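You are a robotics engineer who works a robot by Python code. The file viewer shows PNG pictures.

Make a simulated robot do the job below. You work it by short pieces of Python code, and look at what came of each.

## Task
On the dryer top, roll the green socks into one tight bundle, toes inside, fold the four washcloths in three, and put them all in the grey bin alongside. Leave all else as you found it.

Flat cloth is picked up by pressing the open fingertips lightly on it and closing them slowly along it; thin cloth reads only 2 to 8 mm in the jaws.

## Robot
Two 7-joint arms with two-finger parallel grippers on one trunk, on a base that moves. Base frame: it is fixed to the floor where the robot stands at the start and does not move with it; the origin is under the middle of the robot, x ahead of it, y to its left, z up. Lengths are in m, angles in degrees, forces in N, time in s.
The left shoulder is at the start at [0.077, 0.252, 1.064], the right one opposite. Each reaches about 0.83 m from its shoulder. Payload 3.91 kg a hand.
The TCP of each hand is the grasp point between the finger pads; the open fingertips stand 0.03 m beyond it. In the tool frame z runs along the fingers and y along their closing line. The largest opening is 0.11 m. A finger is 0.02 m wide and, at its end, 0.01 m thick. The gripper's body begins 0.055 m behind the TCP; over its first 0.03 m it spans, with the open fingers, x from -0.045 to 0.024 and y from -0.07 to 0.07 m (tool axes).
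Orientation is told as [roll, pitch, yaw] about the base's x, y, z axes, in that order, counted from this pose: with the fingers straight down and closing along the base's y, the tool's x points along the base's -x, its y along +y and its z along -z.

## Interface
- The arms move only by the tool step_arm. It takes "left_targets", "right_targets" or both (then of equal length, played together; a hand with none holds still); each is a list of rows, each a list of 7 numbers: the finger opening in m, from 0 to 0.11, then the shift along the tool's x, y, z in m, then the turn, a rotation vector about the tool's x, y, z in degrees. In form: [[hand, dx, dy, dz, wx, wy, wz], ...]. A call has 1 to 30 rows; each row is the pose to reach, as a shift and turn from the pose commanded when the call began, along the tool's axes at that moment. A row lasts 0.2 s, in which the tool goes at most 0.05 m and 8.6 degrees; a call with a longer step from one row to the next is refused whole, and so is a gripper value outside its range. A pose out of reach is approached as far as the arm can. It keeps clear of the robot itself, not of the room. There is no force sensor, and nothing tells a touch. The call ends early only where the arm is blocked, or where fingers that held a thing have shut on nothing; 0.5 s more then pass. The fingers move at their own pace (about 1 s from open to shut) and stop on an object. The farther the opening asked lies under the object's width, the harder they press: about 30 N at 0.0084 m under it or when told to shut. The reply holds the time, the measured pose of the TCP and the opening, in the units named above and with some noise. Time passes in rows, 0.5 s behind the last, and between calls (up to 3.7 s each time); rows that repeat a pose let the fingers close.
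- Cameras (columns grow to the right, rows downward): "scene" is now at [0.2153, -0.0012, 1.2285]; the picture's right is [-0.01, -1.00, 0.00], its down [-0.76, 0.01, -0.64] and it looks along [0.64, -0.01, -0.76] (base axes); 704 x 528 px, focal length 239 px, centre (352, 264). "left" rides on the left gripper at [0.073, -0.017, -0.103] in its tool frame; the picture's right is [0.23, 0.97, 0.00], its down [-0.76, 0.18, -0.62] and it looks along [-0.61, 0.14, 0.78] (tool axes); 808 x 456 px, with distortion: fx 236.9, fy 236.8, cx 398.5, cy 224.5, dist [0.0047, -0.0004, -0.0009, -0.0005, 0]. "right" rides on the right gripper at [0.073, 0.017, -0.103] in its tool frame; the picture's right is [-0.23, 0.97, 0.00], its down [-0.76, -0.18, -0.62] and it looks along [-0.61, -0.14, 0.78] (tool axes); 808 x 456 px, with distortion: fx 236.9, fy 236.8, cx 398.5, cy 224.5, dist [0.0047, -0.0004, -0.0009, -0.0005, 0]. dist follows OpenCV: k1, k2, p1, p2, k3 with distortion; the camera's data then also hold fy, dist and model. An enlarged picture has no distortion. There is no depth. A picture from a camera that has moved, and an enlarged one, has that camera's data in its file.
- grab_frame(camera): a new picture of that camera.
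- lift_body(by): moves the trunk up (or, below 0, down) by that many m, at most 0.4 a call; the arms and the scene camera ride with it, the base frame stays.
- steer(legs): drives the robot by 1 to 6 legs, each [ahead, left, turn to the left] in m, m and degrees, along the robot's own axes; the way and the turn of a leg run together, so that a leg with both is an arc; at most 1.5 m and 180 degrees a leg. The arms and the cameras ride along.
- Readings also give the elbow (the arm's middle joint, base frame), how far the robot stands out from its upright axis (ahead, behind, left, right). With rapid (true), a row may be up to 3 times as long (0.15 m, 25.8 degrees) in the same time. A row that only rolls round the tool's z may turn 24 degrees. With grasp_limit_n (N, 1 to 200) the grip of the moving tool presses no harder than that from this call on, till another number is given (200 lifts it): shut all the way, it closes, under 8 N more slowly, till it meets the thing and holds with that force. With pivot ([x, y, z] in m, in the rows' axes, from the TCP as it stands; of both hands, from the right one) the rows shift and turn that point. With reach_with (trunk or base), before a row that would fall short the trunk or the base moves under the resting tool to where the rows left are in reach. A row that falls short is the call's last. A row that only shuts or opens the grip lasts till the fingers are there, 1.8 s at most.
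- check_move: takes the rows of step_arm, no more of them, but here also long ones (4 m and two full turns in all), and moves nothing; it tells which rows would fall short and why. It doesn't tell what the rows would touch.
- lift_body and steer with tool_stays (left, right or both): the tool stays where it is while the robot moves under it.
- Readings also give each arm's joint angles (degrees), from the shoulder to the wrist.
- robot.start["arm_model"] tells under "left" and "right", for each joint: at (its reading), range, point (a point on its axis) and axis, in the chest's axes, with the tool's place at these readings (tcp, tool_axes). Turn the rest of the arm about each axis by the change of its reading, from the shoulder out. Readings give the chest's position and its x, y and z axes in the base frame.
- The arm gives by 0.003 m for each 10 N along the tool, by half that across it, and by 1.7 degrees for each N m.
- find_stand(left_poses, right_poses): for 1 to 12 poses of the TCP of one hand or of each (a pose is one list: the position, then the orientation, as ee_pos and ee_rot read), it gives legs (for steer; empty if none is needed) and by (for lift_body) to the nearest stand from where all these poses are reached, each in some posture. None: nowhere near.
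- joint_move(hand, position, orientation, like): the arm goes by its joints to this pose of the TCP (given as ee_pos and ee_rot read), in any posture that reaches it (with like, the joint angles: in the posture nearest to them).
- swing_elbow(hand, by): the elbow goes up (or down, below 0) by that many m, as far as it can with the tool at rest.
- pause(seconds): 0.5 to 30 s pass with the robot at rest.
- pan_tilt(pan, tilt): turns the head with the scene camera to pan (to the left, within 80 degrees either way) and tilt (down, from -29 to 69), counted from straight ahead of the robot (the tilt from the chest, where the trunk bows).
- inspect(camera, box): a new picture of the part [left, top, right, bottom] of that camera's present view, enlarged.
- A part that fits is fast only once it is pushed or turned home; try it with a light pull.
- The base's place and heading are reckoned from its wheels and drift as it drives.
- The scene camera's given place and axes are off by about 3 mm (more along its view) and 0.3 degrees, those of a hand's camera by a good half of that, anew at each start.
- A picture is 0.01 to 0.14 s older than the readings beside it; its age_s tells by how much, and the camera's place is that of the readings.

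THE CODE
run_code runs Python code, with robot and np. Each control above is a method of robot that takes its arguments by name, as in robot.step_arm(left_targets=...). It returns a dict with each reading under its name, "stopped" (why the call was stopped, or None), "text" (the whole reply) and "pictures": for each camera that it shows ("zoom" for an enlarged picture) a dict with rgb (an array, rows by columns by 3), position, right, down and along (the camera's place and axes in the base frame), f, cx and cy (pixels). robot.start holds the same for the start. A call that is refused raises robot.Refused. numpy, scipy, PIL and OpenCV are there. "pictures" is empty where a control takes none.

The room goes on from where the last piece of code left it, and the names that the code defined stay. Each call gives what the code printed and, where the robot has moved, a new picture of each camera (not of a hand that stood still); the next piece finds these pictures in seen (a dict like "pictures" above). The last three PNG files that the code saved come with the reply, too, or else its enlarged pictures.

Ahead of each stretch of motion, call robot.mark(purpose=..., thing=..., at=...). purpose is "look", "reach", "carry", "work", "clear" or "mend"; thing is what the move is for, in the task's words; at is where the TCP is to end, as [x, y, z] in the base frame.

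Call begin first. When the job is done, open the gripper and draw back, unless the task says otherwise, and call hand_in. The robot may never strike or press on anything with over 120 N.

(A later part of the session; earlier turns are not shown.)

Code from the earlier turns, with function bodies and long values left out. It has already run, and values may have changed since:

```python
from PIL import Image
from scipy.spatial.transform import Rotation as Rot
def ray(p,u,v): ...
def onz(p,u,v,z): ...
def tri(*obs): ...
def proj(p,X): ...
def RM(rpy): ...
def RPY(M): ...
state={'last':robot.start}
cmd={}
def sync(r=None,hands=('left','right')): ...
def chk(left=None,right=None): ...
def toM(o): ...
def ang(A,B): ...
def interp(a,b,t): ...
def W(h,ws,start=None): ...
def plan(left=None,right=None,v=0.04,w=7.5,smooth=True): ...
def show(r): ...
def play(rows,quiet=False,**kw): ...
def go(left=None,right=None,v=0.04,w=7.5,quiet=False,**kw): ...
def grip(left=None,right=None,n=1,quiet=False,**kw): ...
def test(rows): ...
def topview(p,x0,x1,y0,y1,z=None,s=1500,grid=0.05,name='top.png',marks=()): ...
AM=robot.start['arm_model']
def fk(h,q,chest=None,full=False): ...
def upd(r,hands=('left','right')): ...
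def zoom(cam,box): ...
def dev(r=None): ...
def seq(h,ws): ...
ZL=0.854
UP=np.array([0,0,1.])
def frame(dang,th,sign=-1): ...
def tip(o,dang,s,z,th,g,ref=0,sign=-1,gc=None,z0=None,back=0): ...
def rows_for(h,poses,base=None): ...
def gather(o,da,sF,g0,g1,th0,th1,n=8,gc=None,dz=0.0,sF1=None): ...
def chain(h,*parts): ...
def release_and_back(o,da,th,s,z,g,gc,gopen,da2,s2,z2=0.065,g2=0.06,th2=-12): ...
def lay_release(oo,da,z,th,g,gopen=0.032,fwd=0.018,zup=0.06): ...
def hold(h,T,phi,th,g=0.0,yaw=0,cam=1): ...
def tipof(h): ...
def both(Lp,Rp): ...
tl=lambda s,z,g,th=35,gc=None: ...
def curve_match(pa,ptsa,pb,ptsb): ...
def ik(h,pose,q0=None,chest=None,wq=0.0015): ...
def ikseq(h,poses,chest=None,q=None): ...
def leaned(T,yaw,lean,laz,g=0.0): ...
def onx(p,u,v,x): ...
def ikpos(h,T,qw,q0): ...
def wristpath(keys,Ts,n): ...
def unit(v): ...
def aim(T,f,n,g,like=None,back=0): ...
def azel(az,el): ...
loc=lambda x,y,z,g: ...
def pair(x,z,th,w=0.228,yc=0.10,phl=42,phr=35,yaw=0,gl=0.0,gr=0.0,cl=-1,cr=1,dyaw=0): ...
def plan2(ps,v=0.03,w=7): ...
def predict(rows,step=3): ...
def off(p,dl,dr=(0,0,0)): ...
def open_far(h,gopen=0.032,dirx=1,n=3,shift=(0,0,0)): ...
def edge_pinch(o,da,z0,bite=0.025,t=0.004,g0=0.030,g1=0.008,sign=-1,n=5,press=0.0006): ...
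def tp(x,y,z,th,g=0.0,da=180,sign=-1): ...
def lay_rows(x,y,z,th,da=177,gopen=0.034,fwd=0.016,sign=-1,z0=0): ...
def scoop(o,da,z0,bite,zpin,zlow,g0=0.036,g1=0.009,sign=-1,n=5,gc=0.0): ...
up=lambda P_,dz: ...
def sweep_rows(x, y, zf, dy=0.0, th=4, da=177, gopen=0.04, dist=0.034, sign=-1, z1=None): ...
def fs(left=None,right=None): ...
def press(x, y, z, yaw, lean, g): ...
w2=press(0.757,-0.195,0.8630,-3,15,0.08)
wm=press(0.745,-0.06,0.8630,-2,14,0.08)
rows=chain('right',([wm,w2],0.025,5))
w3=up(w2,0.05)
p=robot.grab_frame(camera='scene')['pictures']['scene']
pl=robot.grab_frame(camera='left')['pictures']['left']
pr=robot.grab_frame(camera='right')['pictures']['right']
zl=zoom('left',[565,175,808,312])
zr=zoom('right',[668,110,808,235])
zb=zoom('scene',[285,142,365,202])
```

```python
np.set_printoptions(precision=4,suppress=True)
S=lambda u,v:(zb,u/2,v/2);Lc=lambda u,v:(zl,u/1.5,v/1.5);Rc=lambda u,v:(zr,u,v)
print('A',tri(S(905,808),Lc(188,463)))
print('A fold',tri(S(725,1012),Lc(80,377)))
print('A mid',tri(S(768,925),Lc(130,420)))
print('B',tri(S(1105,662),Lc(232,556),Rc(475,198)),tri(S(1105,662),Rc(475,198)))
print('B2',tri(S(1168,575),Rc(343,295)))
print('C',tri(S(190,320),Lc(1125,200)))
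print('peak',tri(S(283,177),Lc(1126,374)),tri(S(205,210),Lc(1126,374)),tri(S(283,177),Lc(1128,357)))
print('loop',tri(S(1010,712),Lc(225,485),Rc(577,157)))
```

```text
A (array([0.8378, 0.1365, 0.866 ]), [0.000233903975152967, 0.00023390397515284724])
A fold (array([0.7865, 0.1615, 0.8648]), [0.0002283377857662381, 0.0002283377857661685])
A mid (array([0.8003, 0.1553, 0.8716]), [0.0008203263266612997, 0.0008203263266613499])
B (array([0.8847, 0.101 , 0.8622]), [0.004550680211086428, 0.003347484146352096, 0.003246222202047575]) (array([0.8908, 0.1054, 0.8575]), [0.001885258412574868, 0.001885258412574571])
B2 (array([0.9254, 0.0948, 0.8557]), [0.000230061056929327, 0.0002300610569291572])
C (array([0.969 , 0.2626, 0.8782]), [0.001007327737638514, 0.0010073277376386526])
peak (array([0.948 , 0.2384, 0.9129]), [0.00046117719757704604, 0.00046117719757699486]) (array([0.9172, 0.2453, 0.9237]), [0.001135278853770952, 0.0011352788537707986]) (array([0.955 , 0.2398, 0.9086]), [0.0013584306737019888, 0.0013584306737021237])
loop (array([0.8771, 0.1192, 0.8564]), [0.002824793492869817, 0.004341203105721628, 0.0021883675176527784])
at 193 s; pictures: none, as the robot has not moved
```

```python
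print(AM['left']['range'],AM['right']['range'])
print(state['last']['stands out'])
def side(P,dang,lam):
    """lean the tool about the horizontal line along dang through its tip centre; lam>0: body toward dang+90"""
    p,M,g=P;T=p+0.03*M[:,2];d=np.array([np.cos(np.radians(dang)),np.sin(np.radians(dang)),0])
    M2=Rot.from_rotvec(-d*np.radians(lam)).as_matrix()@M
    return (T+UP*0.01*abs(np.sin(np.radians(lam)))-0.03*M2[:,2],M2,g)
A=np.array([0.838,0.1365])
for h,da,th,lam,sg in [('left',107,-10,13,-1),('left',90,-15,12,-1),('left',64,-25,8,-1),('left',64,-15,10,-1),('left',64,-25,15,-1),('right',75,-25,0,1),('right',64,-25,0,1),('right',90,-20,10,1)]:
    for dx in (0.07,0.09):
        P=side(tip(A-np.array([dx,0]),da,0.025,0.008,th,0.02,1,sign=sg),da,lam)
        q=None
        for x in plan(**{h:[P]},v=0.04,w=15)[h]: q,e,a,el=ik(h,x,q)
        print(h,da,th,lam,dx,q.round(0),round(e,4),round(a,1),el.round(2))
```

```text
[[-66.0, 170.0], [-23.0, 147.0], [-147.0, 147.0], [2.0, 144.0], [-164.0, 164.0], [-115.0, 115.0], [-172.0, 172.0]] [[-66.0, 170.0], [-23.0, 147.0], [-147.0, 147.0], [2.0, 144.0], [-164.0, 164.0], [-115.0, 115.0], [-172.0, 172.0]]
[0.73, 0.31, 0.51, 0.48]
left 107 -10 13 0.07 [ 125.  -18. -112.   11.   96.  -84. -133.] 0.008 2.2 [0.43 0.23 1.07]
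left 107 -10 13 0.09 [ 127.  -14. -111.   22.   96.  -86. -127.] 0.0 0.0 [0.44 0.25 1.08]
left 90 -15 12 0.07 [ 124.  -19. -112.   11.   94.  -83. -149.] 0.007 1.9 [0.43 0.22 1.07]
left 90 -15 12 0.09 [ 127.  -13. -111.   25.   93.  -85. -141.] 0.0 0.0 [0.44 0.25 1.08]
left 64 -25 8 0.07 [ 124.  -20. -115.   11.   90.  -81. -171.] 0.0035 0.9 [0.42 0.21 1.06]
left 64 -25 8 0.09 [ 128.  -12. -114.   32.   88.  -82. -159.] 0.0 0.0 [0.44 0.26 1.09]
left 64 -15 10 0.07 [ 125.  -13. -106.   20.   91.  -79. -171.] 0.0004 0.1 [0.44 0.25 1.07]
left 64 -15 10 0.09 [ 129.   -5. -108.   39.   92.  -78. -160.] 0.0 0.0 [0.45 0.3  1.09]
left 64 -25 15 0.07 [ 129.   -9. -115.   37.   86.  -75. -154.] 0.0 0.0 [0.45 0.28 1.09]
left 64 -25 15 0.09 [ 131.   -5. -115.   49.   85.  -76. -147.] 0.0 0.0 [0.45 0.3  1.11]
right 75 -25 0 0.07 [ 121.  -13.  -89.   11.  -72.   71. -144.] 0.0096 2.5 [ 0.44 -0.04  1.06]
right 75 -25 0 0.09 [ 121.  -10.  -90.   18.  -72.   72. -140.] 0.0 0.0 [ 0.44 -0.06  1.06]
right 64 -25 0 0.07 [ 121.  -14.  -91.   11.  -73.   69. -132.] 0.0035 0.9 [ 0.44 -0.04  1.06]
right 64 -25 0 0.09 [ 122.   -4.  -93.   33.  -76.   66. -119.] 0.0 0.0 [ 0.45 -0.1   1.06]
right 90 -20 10 0.07 [ 122.  -15.  -91.   11.  -75.   71. -158.] 0.0041 1.1 [ 0.44 -0.03  1.06]
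right 90 -20 10 0.09 [ 122.   -5.  -93.   32.  -77.   69. -146.] 0.0 0.0 [ 0.45 -0.09  1.07]
at 193 s; pictures: none, as the robot has not moved
```

```python
e2=curve_match(zb,[(u/2,v/2) for u,v in [(905,808),(840,783),(780,756),(748,722),(733,650),(690,590),(600,515),(500,440),(400,370),(300,290)]],zl,[(u/1.5,v/1.5) for u,v in [(188,463),(235,443),(275,433),(305,447),(340,478),(400,490),(480,483),(580,457),(740,432),(930,408),(1075,370)]])
robot.mark(purpose='reach',thing='blue washcloth',at=[0.61,0.27,0.99])
r=upd(robot.steer(legs=[[0.09,0,0]]));print(r['stopped'])
```

```text
(452.5, 404.0) [0.8406 0.1366 0.8645] 0.0
(420.0, 391.5) [0.8454 0.1468 0.866 ] 0.0
(390.0, 378.0) [0.8459 0.1558 0.8705] 0.0001
(374.0, 361.0) [0.8425 0.16   0.8785] 0.0001
(366.5, 325.0) [0.8427 0.1613 0.8904] 0.0001
(345.0, 295.0) [0.8442 0.1671 0.8992] 0.0
(300.0, 257.5) [0.8513 0.1802 0.9074] 0.0
(250.0, 220.0) [0.8698 0.1966 0.9093] 0.0001
(200.0, 185.0) [0.8798 0.2119 0.9154] 0.0
(150.0, 145.0) [0.8911 0.2273 0.9223] 0.0001
t 194.3 stopped: None
  left [0.6091, 0.2701, 0.9909] [0.1, 0.1, -93.3] g 0.0398 q [150.0, 38.6, -105.0, 108.8, 111.3, -86.3, -26.8] elb [0.461, 0.54, 1.19]
  right [0.8386, -0.1944, 0.9459] [0.1, -14.9, -3.0] g 0.081 q [133.9, 33.0, -101.6, 60.8, -86.3, 77.6, -149.3] elb [0.503, -0.3052, 1.1209]
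base [0.1361, 0.1017, 0.2] out [0.73, 0.31, 0.51, 0.48]
None
at 194 s; pictures: scene, right, left
```

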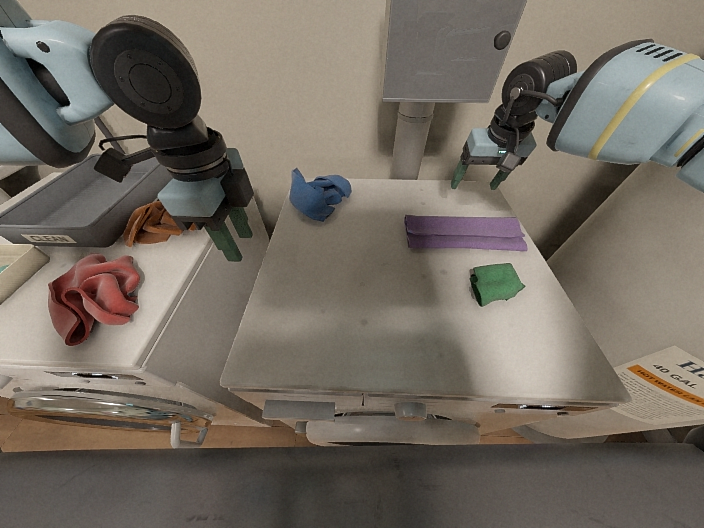

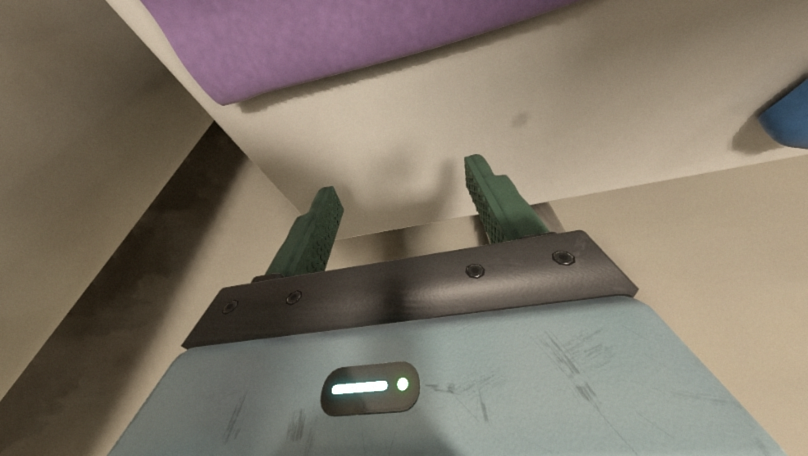

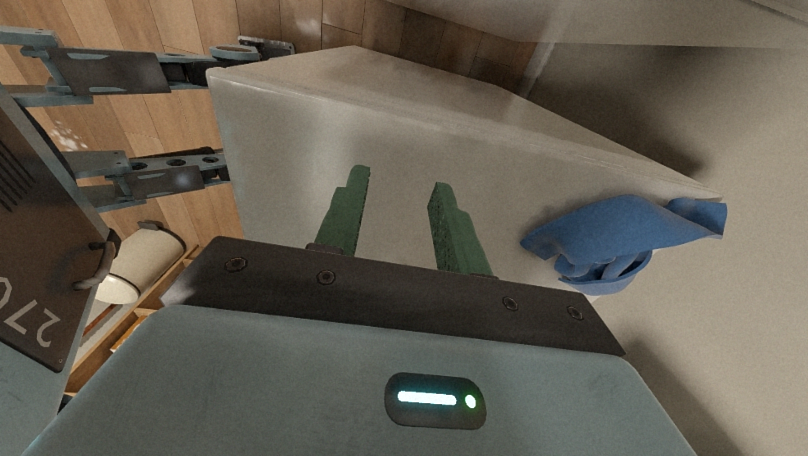

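```python
zb=zoom('scene',[284,166,360,223])
zl=zoom('left',[510,205,635,300])
Image.fromarray(zl['rgb']).resize((zl['rgb'].shape[1]*3//2,zl['rgb'].shape[0]*3//2),Image.BICUBIC).save('zl.png')
g=(np.clip(zb['rgb']/255.*1.25,0,1)**0.8*255).astype(np.uint8)
Image.fromarray(g).resize((1408,1056),Image.BICUBIC).save('zb.png')
```

```text
at 194 s; pictures: zl.png, zb.png
```

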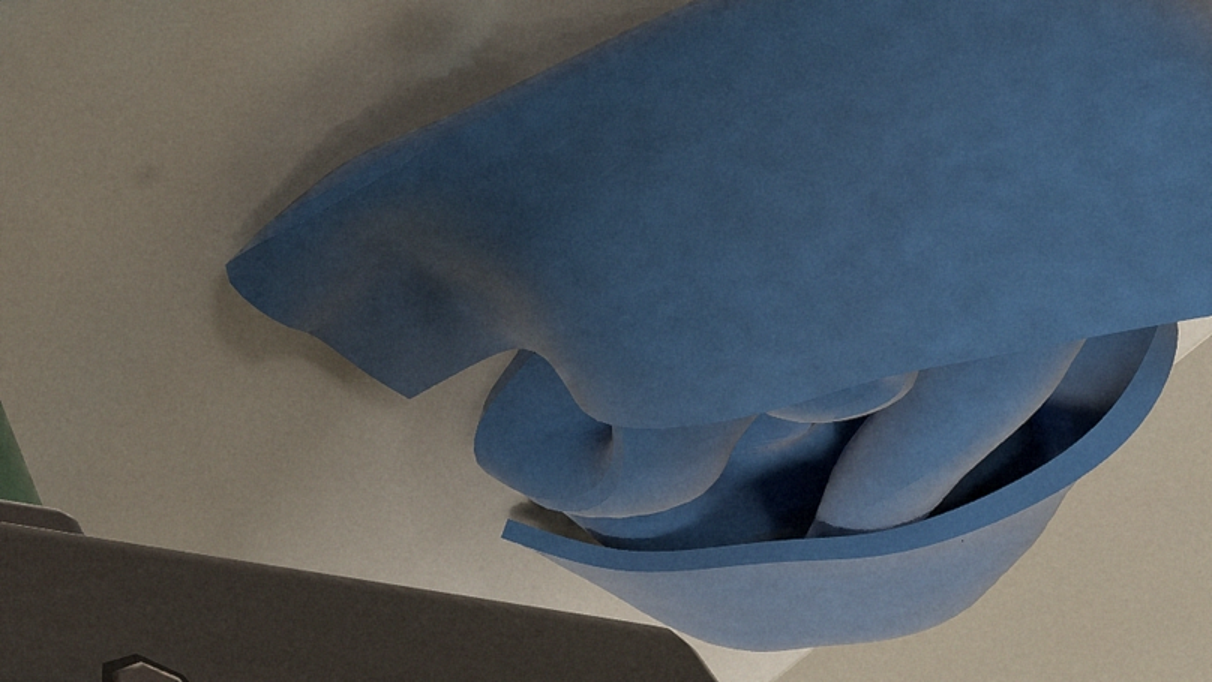

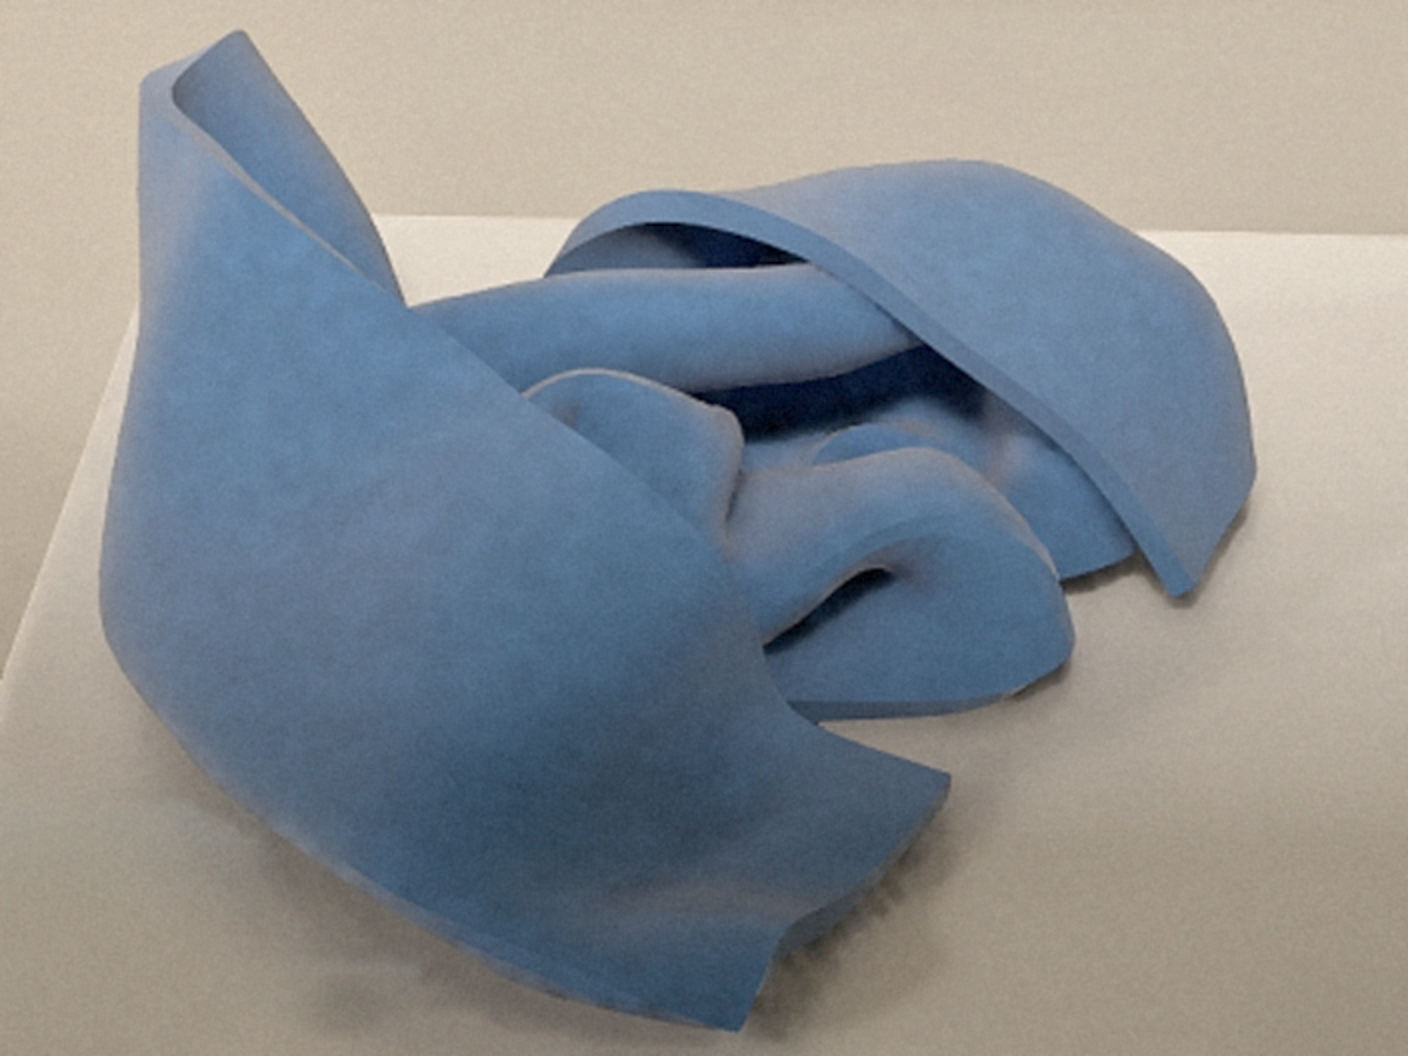

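```python
o=np.array([0.8245,0.143])
P0=side(tip(o,70,-0.008,0.05,-25,0.04,0,sign=-1,z0=ZL),70,9)
rows=chain('left',([P0],0.04,8.4))
test(rows);predict(rows)
robot.mark(purpose='reach',thing='blue washcloth',at=[float(x) for x in P0[0]])
r=play(rows)
```

```text
13 rows: every row is in reach
left (q4,q5,q6,q7,elbow z) [(95, 108, -91, -53, np.float64(1.18)), (80, 103, -94, -80, np.float64(1.17)), (64, 97, -94, -108, np.float64(1.16)), (46, 92, -90, -139, np.float64(1.13)), (38, 91, -88, -151, np.float64(1.12))]
t 197.4 stopped: None
  left [0.8142, 0.1249, 0.9323] [-25.0, 9.0, 159.8] g 0.0398 q [132.4, -11.3, -108.9, 37.8, 86.6, -89.5, -150.6] elb [0.5301, 0.262, 1.1141]
  right [0.8393, -0.1941, 0.9456] [0.1, -14.9, -3.0] g 0.081 q [133.9, 33.0, -101.6, 60.8, -86.3, 77.6, -149.3] elb [0.503, -0.3052, 1.1209]
at 197 s; pictures: scene, left
```

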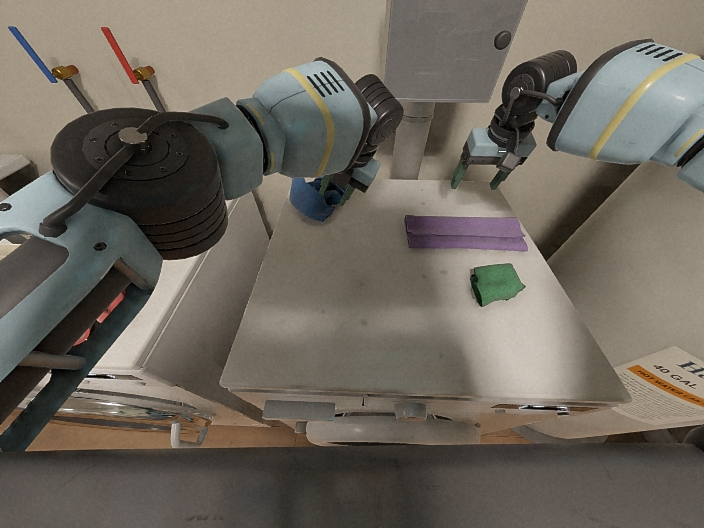

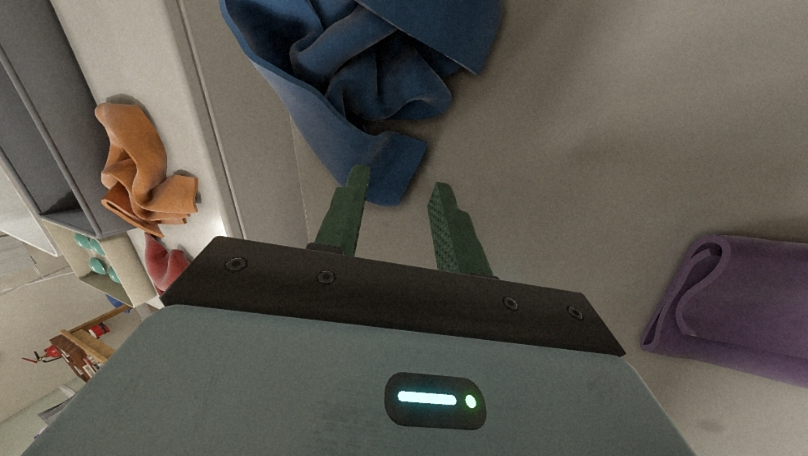

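```python
def bright(z,name,k=1.5,gain=1.4,gam=0.75):
    g=(np.clip(z['rgb']/255.*gain,0,1)**gam*255).astype(np.uint8)
    Image.fromarray(g).resize((int(g.shape[1]*k),int(g.shape[0]*k)),Image.BICUBIC).save(name)
zl2=zoom('left',[270,80,490,215]);bright(zl2,'zl.png',1.5,1.8)
zl3=zoom('left',[200,0,520,215]);bright(zl3,'zl3.png',1.5,1.8)
zo=zoom('left',[60,85,260,245]);bright(zo,'zo.png',1.5,1.0,1)
```

```text
at 197 s; pictures: zl.png, zl3.png, zo.png
```

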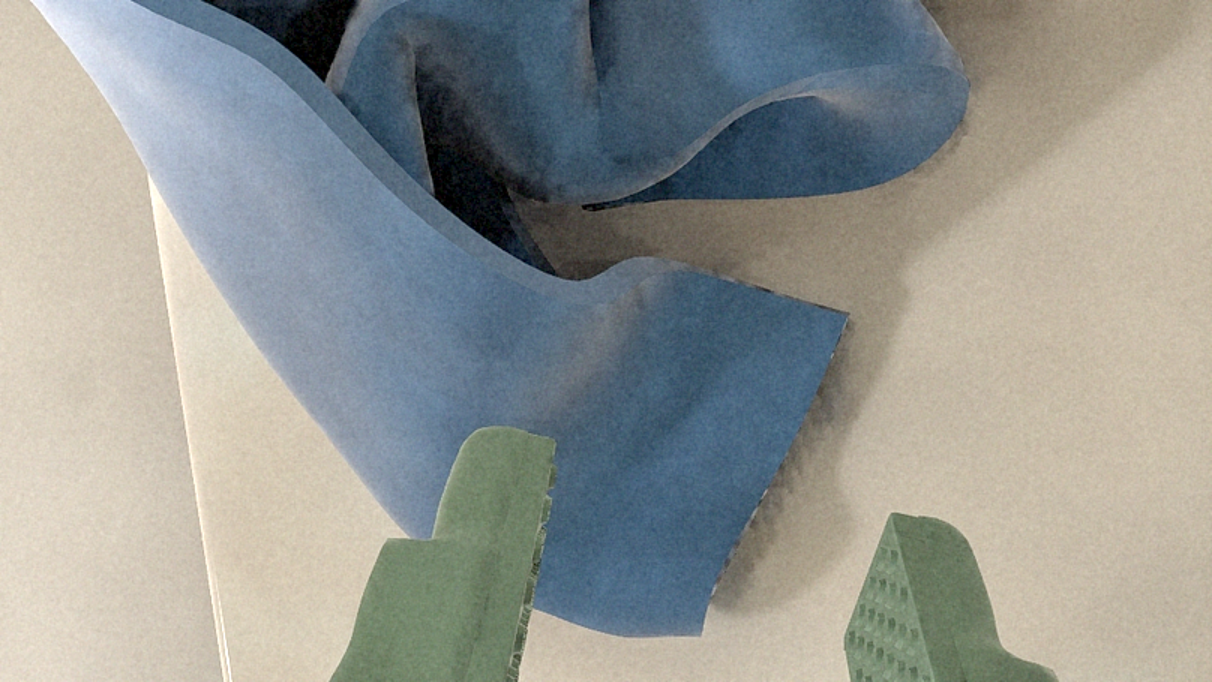

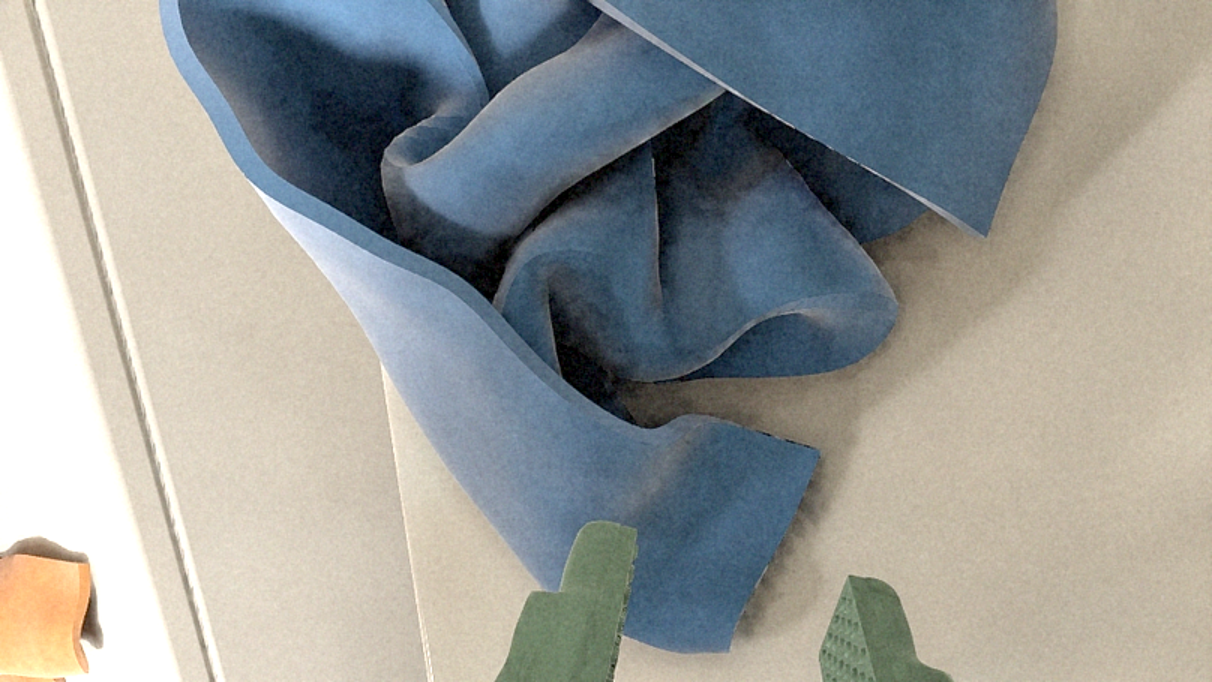

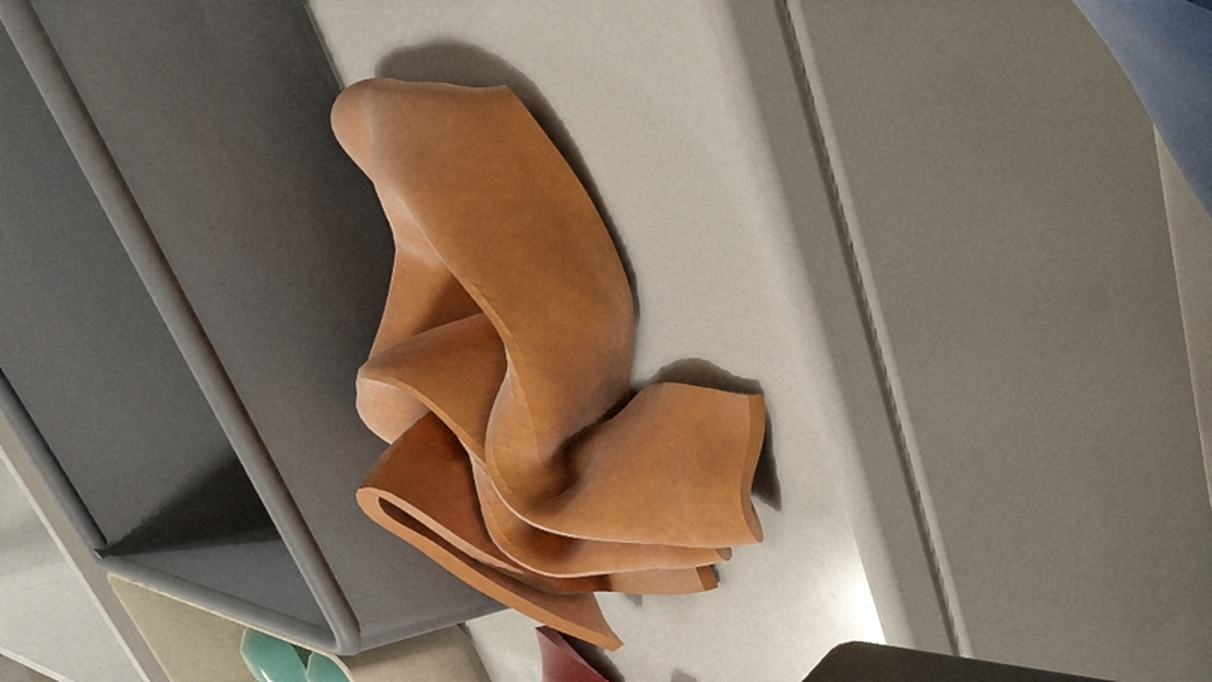

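```python
Lc=lambda u,v:(zl2,u/1.5,v/1.5)
print('A',tri(S(950,775),Lc(847,315)),tri((zl,408/1.5,398/1.5),Lc(847,315)))
print('fold',tri(S(740,1030),Lc(702,636)),tri((zl,226/1.5,266/1.5),Lc(702,636)))
print('arch',tri(S(785,930),Lc(722,570)))
for uv in [(510,195),(555,270)]: print(onz(*Lc(*uv),0.857))
for uv in [(847,315),(660,262),(765,490)]: print(uv,onz(*Lc(*uv),0.864))
print(tipof('left'))
```

```text
A (array([0.8464, 0.1331, 0.8603]), [0.004445027980744271, 0.004445027980744325]) (array([0.8466, 0.1298, 0.8586]), [0.0011238214372015116, 0.0011238214372013742])
fold (array([0.7939, 0.1585, 0.8594]), [0.004496236239086625, 0.004496236239086676]) (array([0.7941, 0.1557, 0.8573]), [0.0015456901430974475, 0.0015456901430973339])
arch (array([0.8074, 0.1528, 0.8646]), [0.004788949157518129, 0.0047889491575182006])
[0.8645 0.1855 0.857 ]
[0.8531 0.1783 0.857 ]
(847, 315) [0.8461 0.1276 0.864 ]
(660, 262) [0.854  0.1566 0.864 ]
(765, 490) [0.8203 0.1404 0.864 ]
[0.8218 0.1355 0.9056]
at 197 s; pictures: none, as the robot has not moved
```

```python
o=np.array([0.8355,0.1355]);da=70;lam=13
P1=side(tip(o,da,0.027,0.020,-20,0.042,1,sign=-1,z0=ZL),da,11)
sc=[side(P,da,lam) for P in scoop(o,da,ZL,0.029,0.0025,0.0003,g0=0.042,g1=0.009,sign=-1,n=6)]
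rows=chain('left',([P1],0.02,6),([sc[0]],0.008,6))
test({'left':rows['left']+sc});predict({'left':rows['left']+sc},2)
robot.mark(purpose='reach',thing='blue washcloth',at=[float(x) for x in sc[0][0]])
r=play(rows,grasp_limit_n=20);print(dev())
zl2=zoom('left',[290,110,510,235]);bright(zl2,'zl.png',1.5,1.8)
```

```text
14 rows: every row is in reach
left (q4,q5,q6,q7,elbow z) [(38, 86, -85, -151, np.float64(1.1)), (42, 88, -80, -152, np.float64(1.1)), (46, 93, -75, -155, np.float64(1.09)), (46, 93, -75, -155, np.float64(1.09)), (46, 92, -75, -155, np.float64(1.09)), (46, 91, -76, -155, np.float64(1.09)), (46, 91, -76, -154, np.float64(1.09)), (46, 91, -76, -154, np.float64(1.09))]
t 199.1 stopped: None
  left [0.8318, 0.1444, 0.8895] [-2.7, 13.2, 159.9] g 0.043 q [127.4, 2.4, -101.6, 46.7, 93.8, -74.5, -155.1] elb [0.545, 0.3401, 1.0921]
  right [0.8389, -0.1946, 0.9456] [0.1, -14.9, -3.0] g 0.081 q [133.8, 33.0, -101.6, 60.8, -86.3, 77.5, -149.3] elb [0.503, -0.3052, 1.1209]
{'left': [0.0003, 0.0003, 0.0025], 'right': [0.0003, -0.0002, -0.0003]}
at 199 s; pictures: scene, left, zl.png
```

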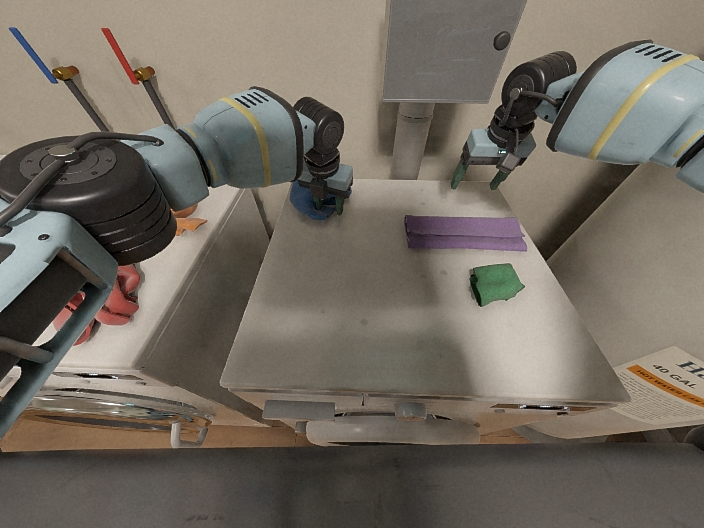

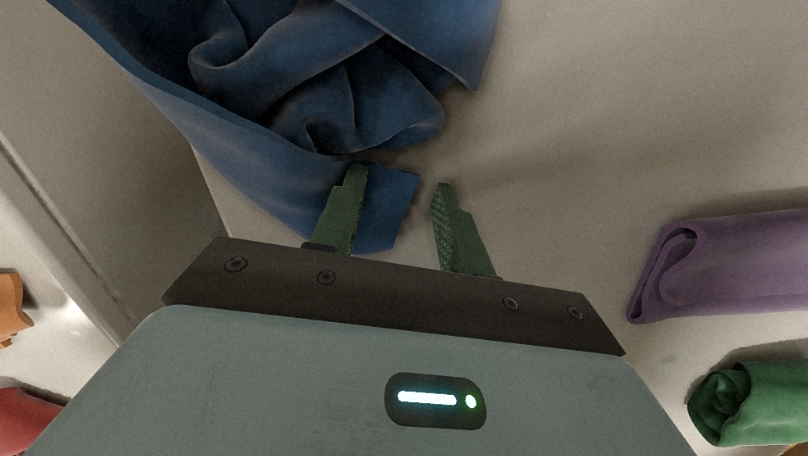

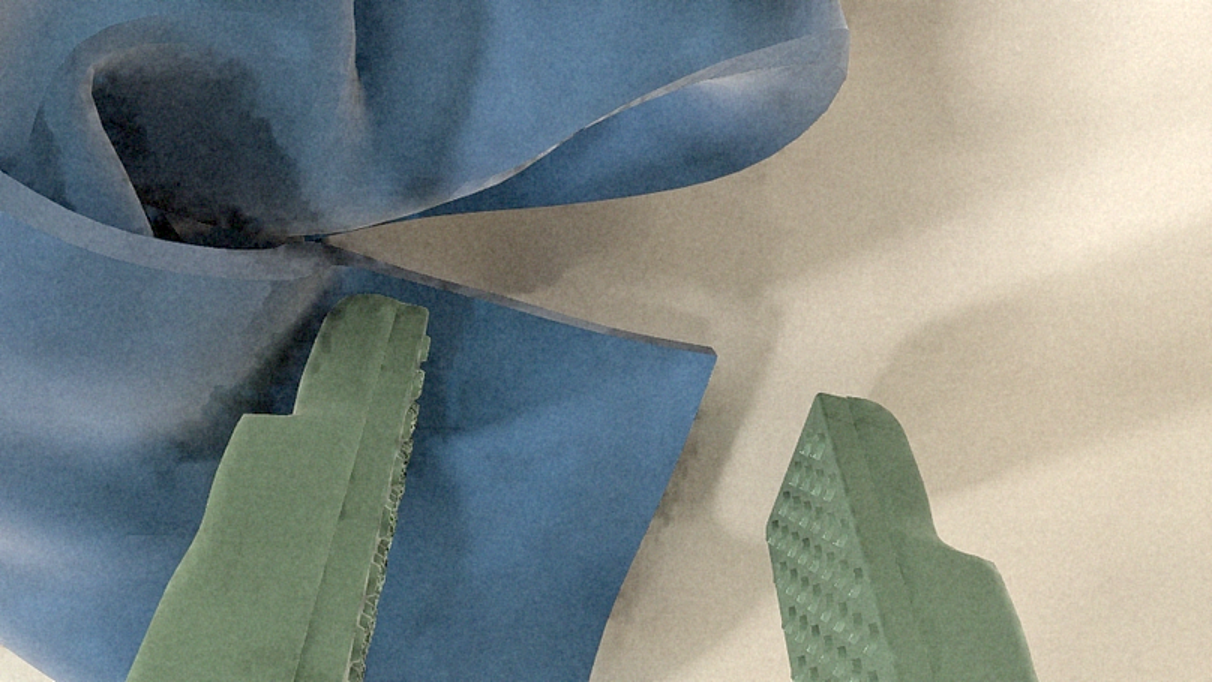

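```python
robot.mark(purpose='reach',thing='blue washcloth',at=[float(x) for x in sc[-1][0]])
r=play({'left':sc[1:]},grasp_limit_n=20);print(dev())
zl2=zoom('left',[290,110,510,235]);bright(zl2,'zl.png',1.5,1.8)
```

```text
t 201.1 stopped: None
  left [0.8366, 0.1573, 0.8896] [-6.9, 13.3, 159.9] g 0.004 q [127.8, 2.2, -103.1, 46.6, 91.3, -75.5, -154.2] elb [0.545, 0.339, 1.0942]
  right [0.839, -0.1944, 0.9458] [0.1, -14.9, -3.0] g 0.081 q [133.8, 33.0, -101.6, 60.8, -86.3, 77.5, -149.3] elb [0.503, -0.3052, 1.1209]
{'left': [0.0003, -0.0001, 0.0024], 'right': [0.0004, 0.0, -0.0001]}
at 201 s; pictures: scene, left, zl.png
```

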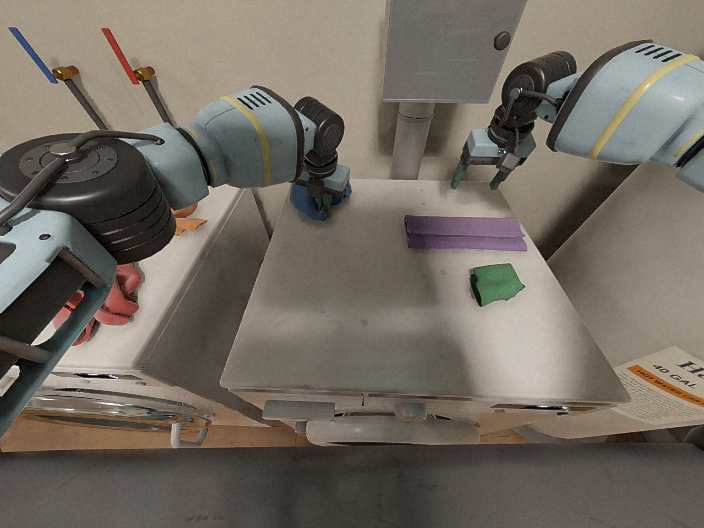

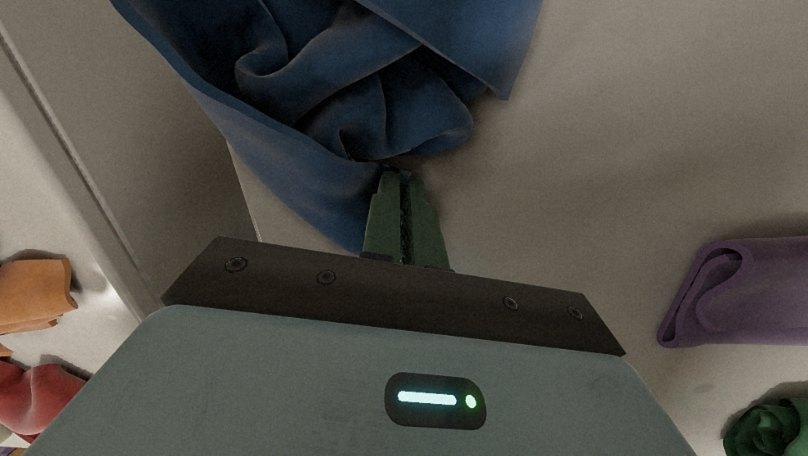

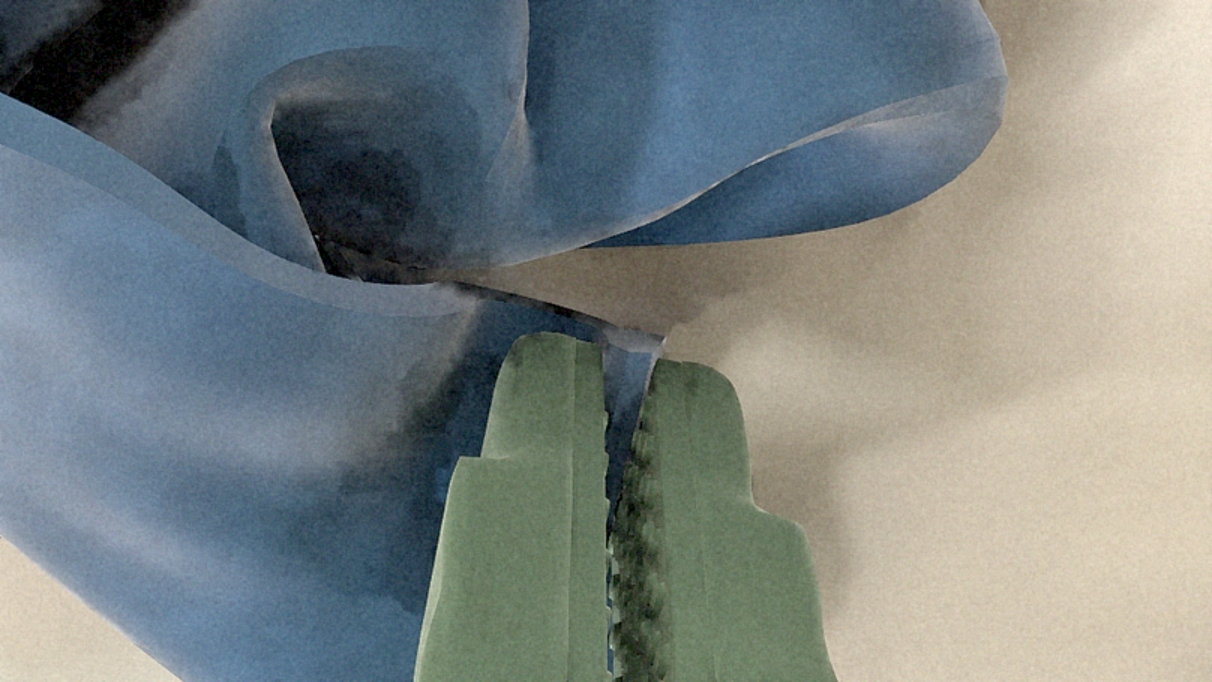

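```python
zb=zoom('scene',[296,185,352,227]);bright(zb,'zb.png',1.7,1.8)
zl2=zoom('left',[350,140,460,202]);bright(zl2,'zl.png',1.5,2.4)
```

```text
at 201 s; pictures: zb.png, zl.png
```

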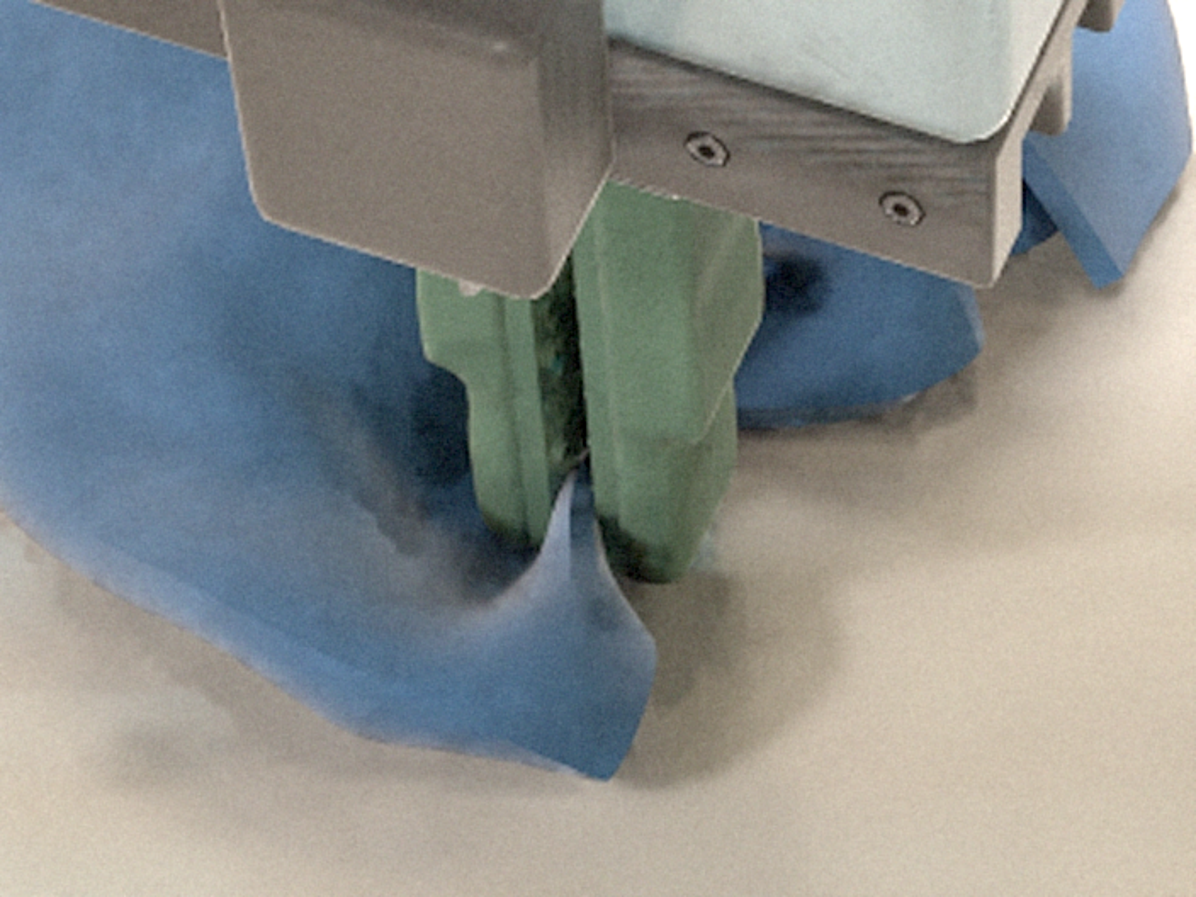

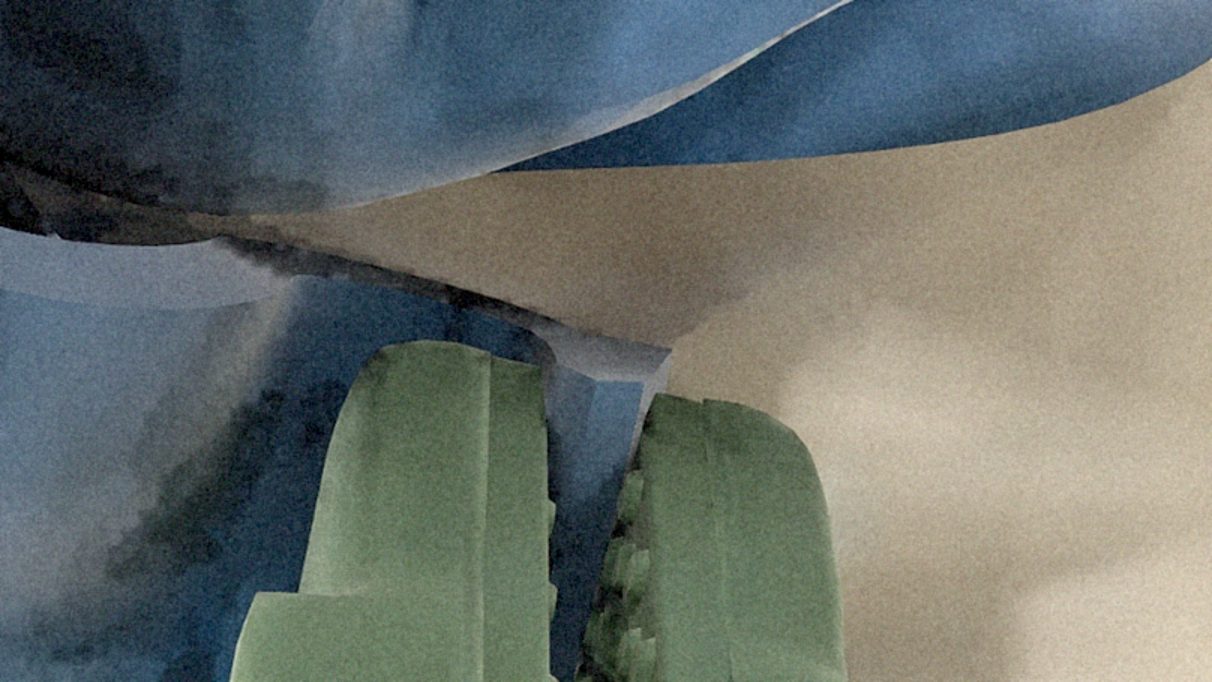

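```python
L0=cmd['left']
L1=(L0[0]+np.array([-0.02,-0.003,0.07]),L0[1],0.0)
L2=hold('left',(0.71,0.19,1.195),0,14,0.0,0,-1)
print(RPY(L2[1]))
R2=aim((0.70,-0.05,0.975),azel(78,-18),(1,0,0),0.05,like=hold('right',(0,0,0),70,0,cam=1)[1])
print(R2[1])
Lr=chain('left',([L1],0.025,6),([L2],0.03,7.5))['left']
Rr=plan(right=[R2],v=0.02,w=6.5)['right']
rows=both(Lr,Rr);print(len(Lr),len(Rr))
test(rows);predict(rows,2)
```

```text
[ 14.   0. -90.]
[[ 0.      0.9803  0.1977]
 [ 0.3152 -0.1877  0.9303]
 [ 0.949   0.0623 -0.309 ]]
18 19
19 rows: every row is in reach
left (q4,q5,q6,q7,elbow z) [(52, 93, -80, -152, np.float64(1.12)), (56, 95, -83, -143, np.float64(1.15)), (59, 97, -86, -127, np.float64(1.17)), (62, 99, -89, -112, np.float64(1.19)), (63, 102, -92, -97, np.float64(1.21)), (64, 105, -94, -82, np.float64(1.23)), (64, 107, -97, -68, np.float64(1.24)), (62, 110, -100, -54, np.float64(1.26)), (60, 113, -103, -41, np.float64(1.28)), (60, 113, -103, -41, np.float64(1.28))]
right (q4,q5,q6,q7,elbow z) [(59, -79, 82, -143, np.float64(1.12)), (58, -73, 84, -135, np.float64(1.12)), (60, -66, 85, -127, np.float64(1.11)), (62, -59, 84, -118, np.float64(1.1)), (67, -53, 81, -109, np.float64(1.09)), (73, -47, 75, -99, np.float64(1.08)), (80, -42, 68, -91, np.float64(1.07)), (88, -37, 58, -83, np.float64(1.06)), (96, -32, 48, -77, np.float64(1.05)), (100, -30, 42, -74, np.float64(1.05))]
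at 201 s; pictures: scene
```

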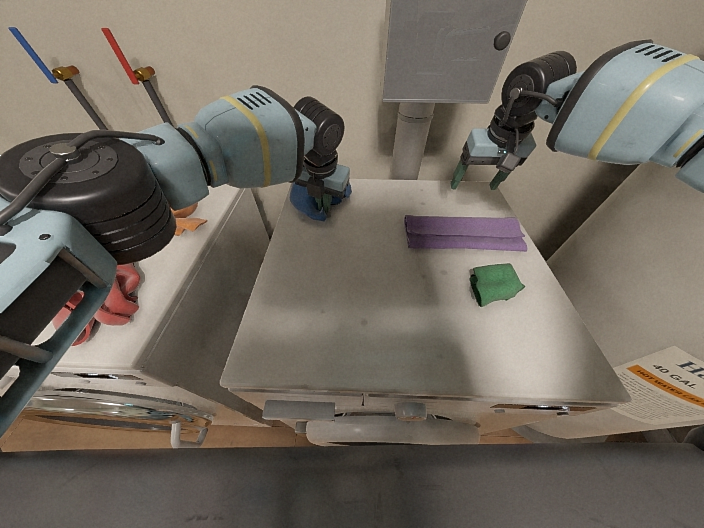

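```python
robot.mark(purpose='carry',thing='blue washcloth',at=[float(x) for x in L2[0]])
r=play(rows)
```

```text
t 205.7 stopped: None
  left [0.703, 0.1899, 1.224] [13.9, -0.1, -90.2] g 0.0042 q [162.9, 11.9, -96.7, 59.6, 113.5, -102.3, -41.5] elb [0.4651, 0.395, 1.2809]
  right [0.6945, -0.078, 0.9844] [11.0, 71.7, -90.4] g 0.049 q [114.1, 60.9, -83.5, 100.2, -31.4, 42.4, -72.4] elb [0.4, -0.4252, 1.0438]
at 206 s; pictures: scene, right, left
```

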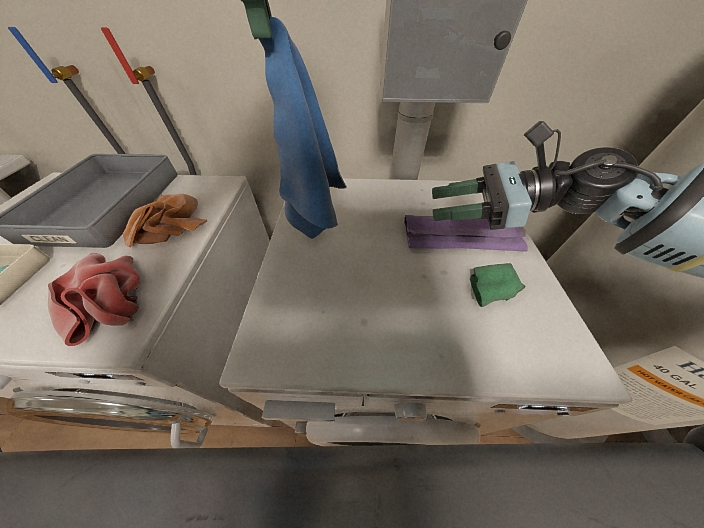

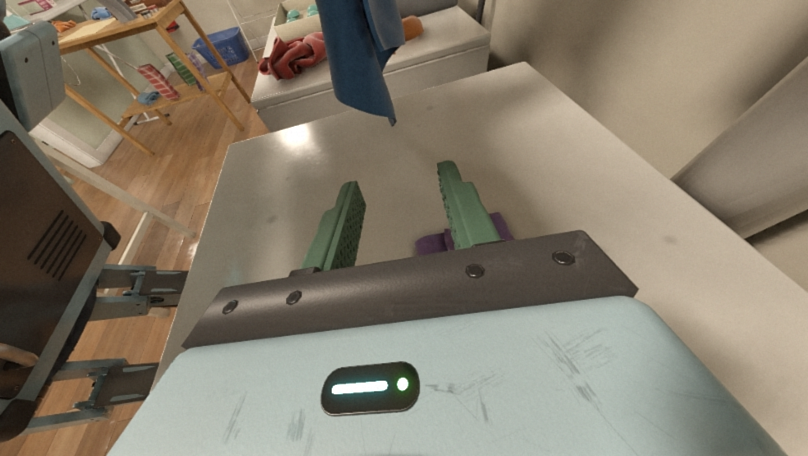

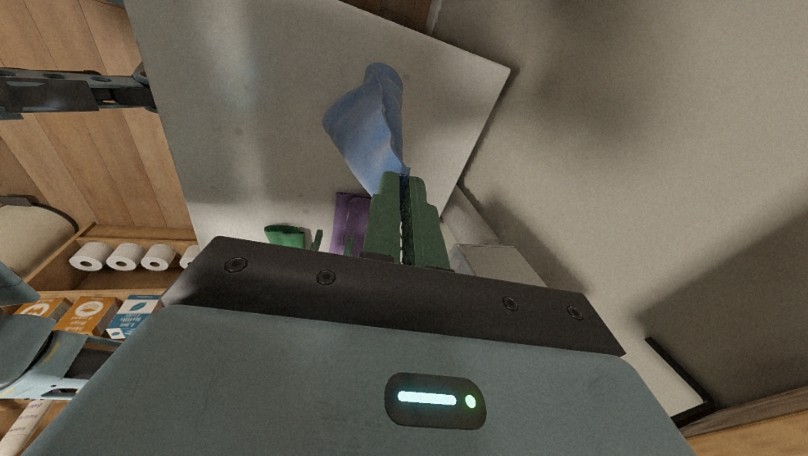

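```python
zb=zoom('scene',[235,125,395,245]);bright(zb,'zb.png',1.5,1.3)
zr=zoom('right',[250,0,480,130]);bright(zr,'zr.png',1.5,1.3)
z3=zoom('scene',[150,0,480,248]);bright(z3,'z3.png',1.5,1.3)
```

```text
at 211 s; pictures: zb.png, zr.png, z3.png
```

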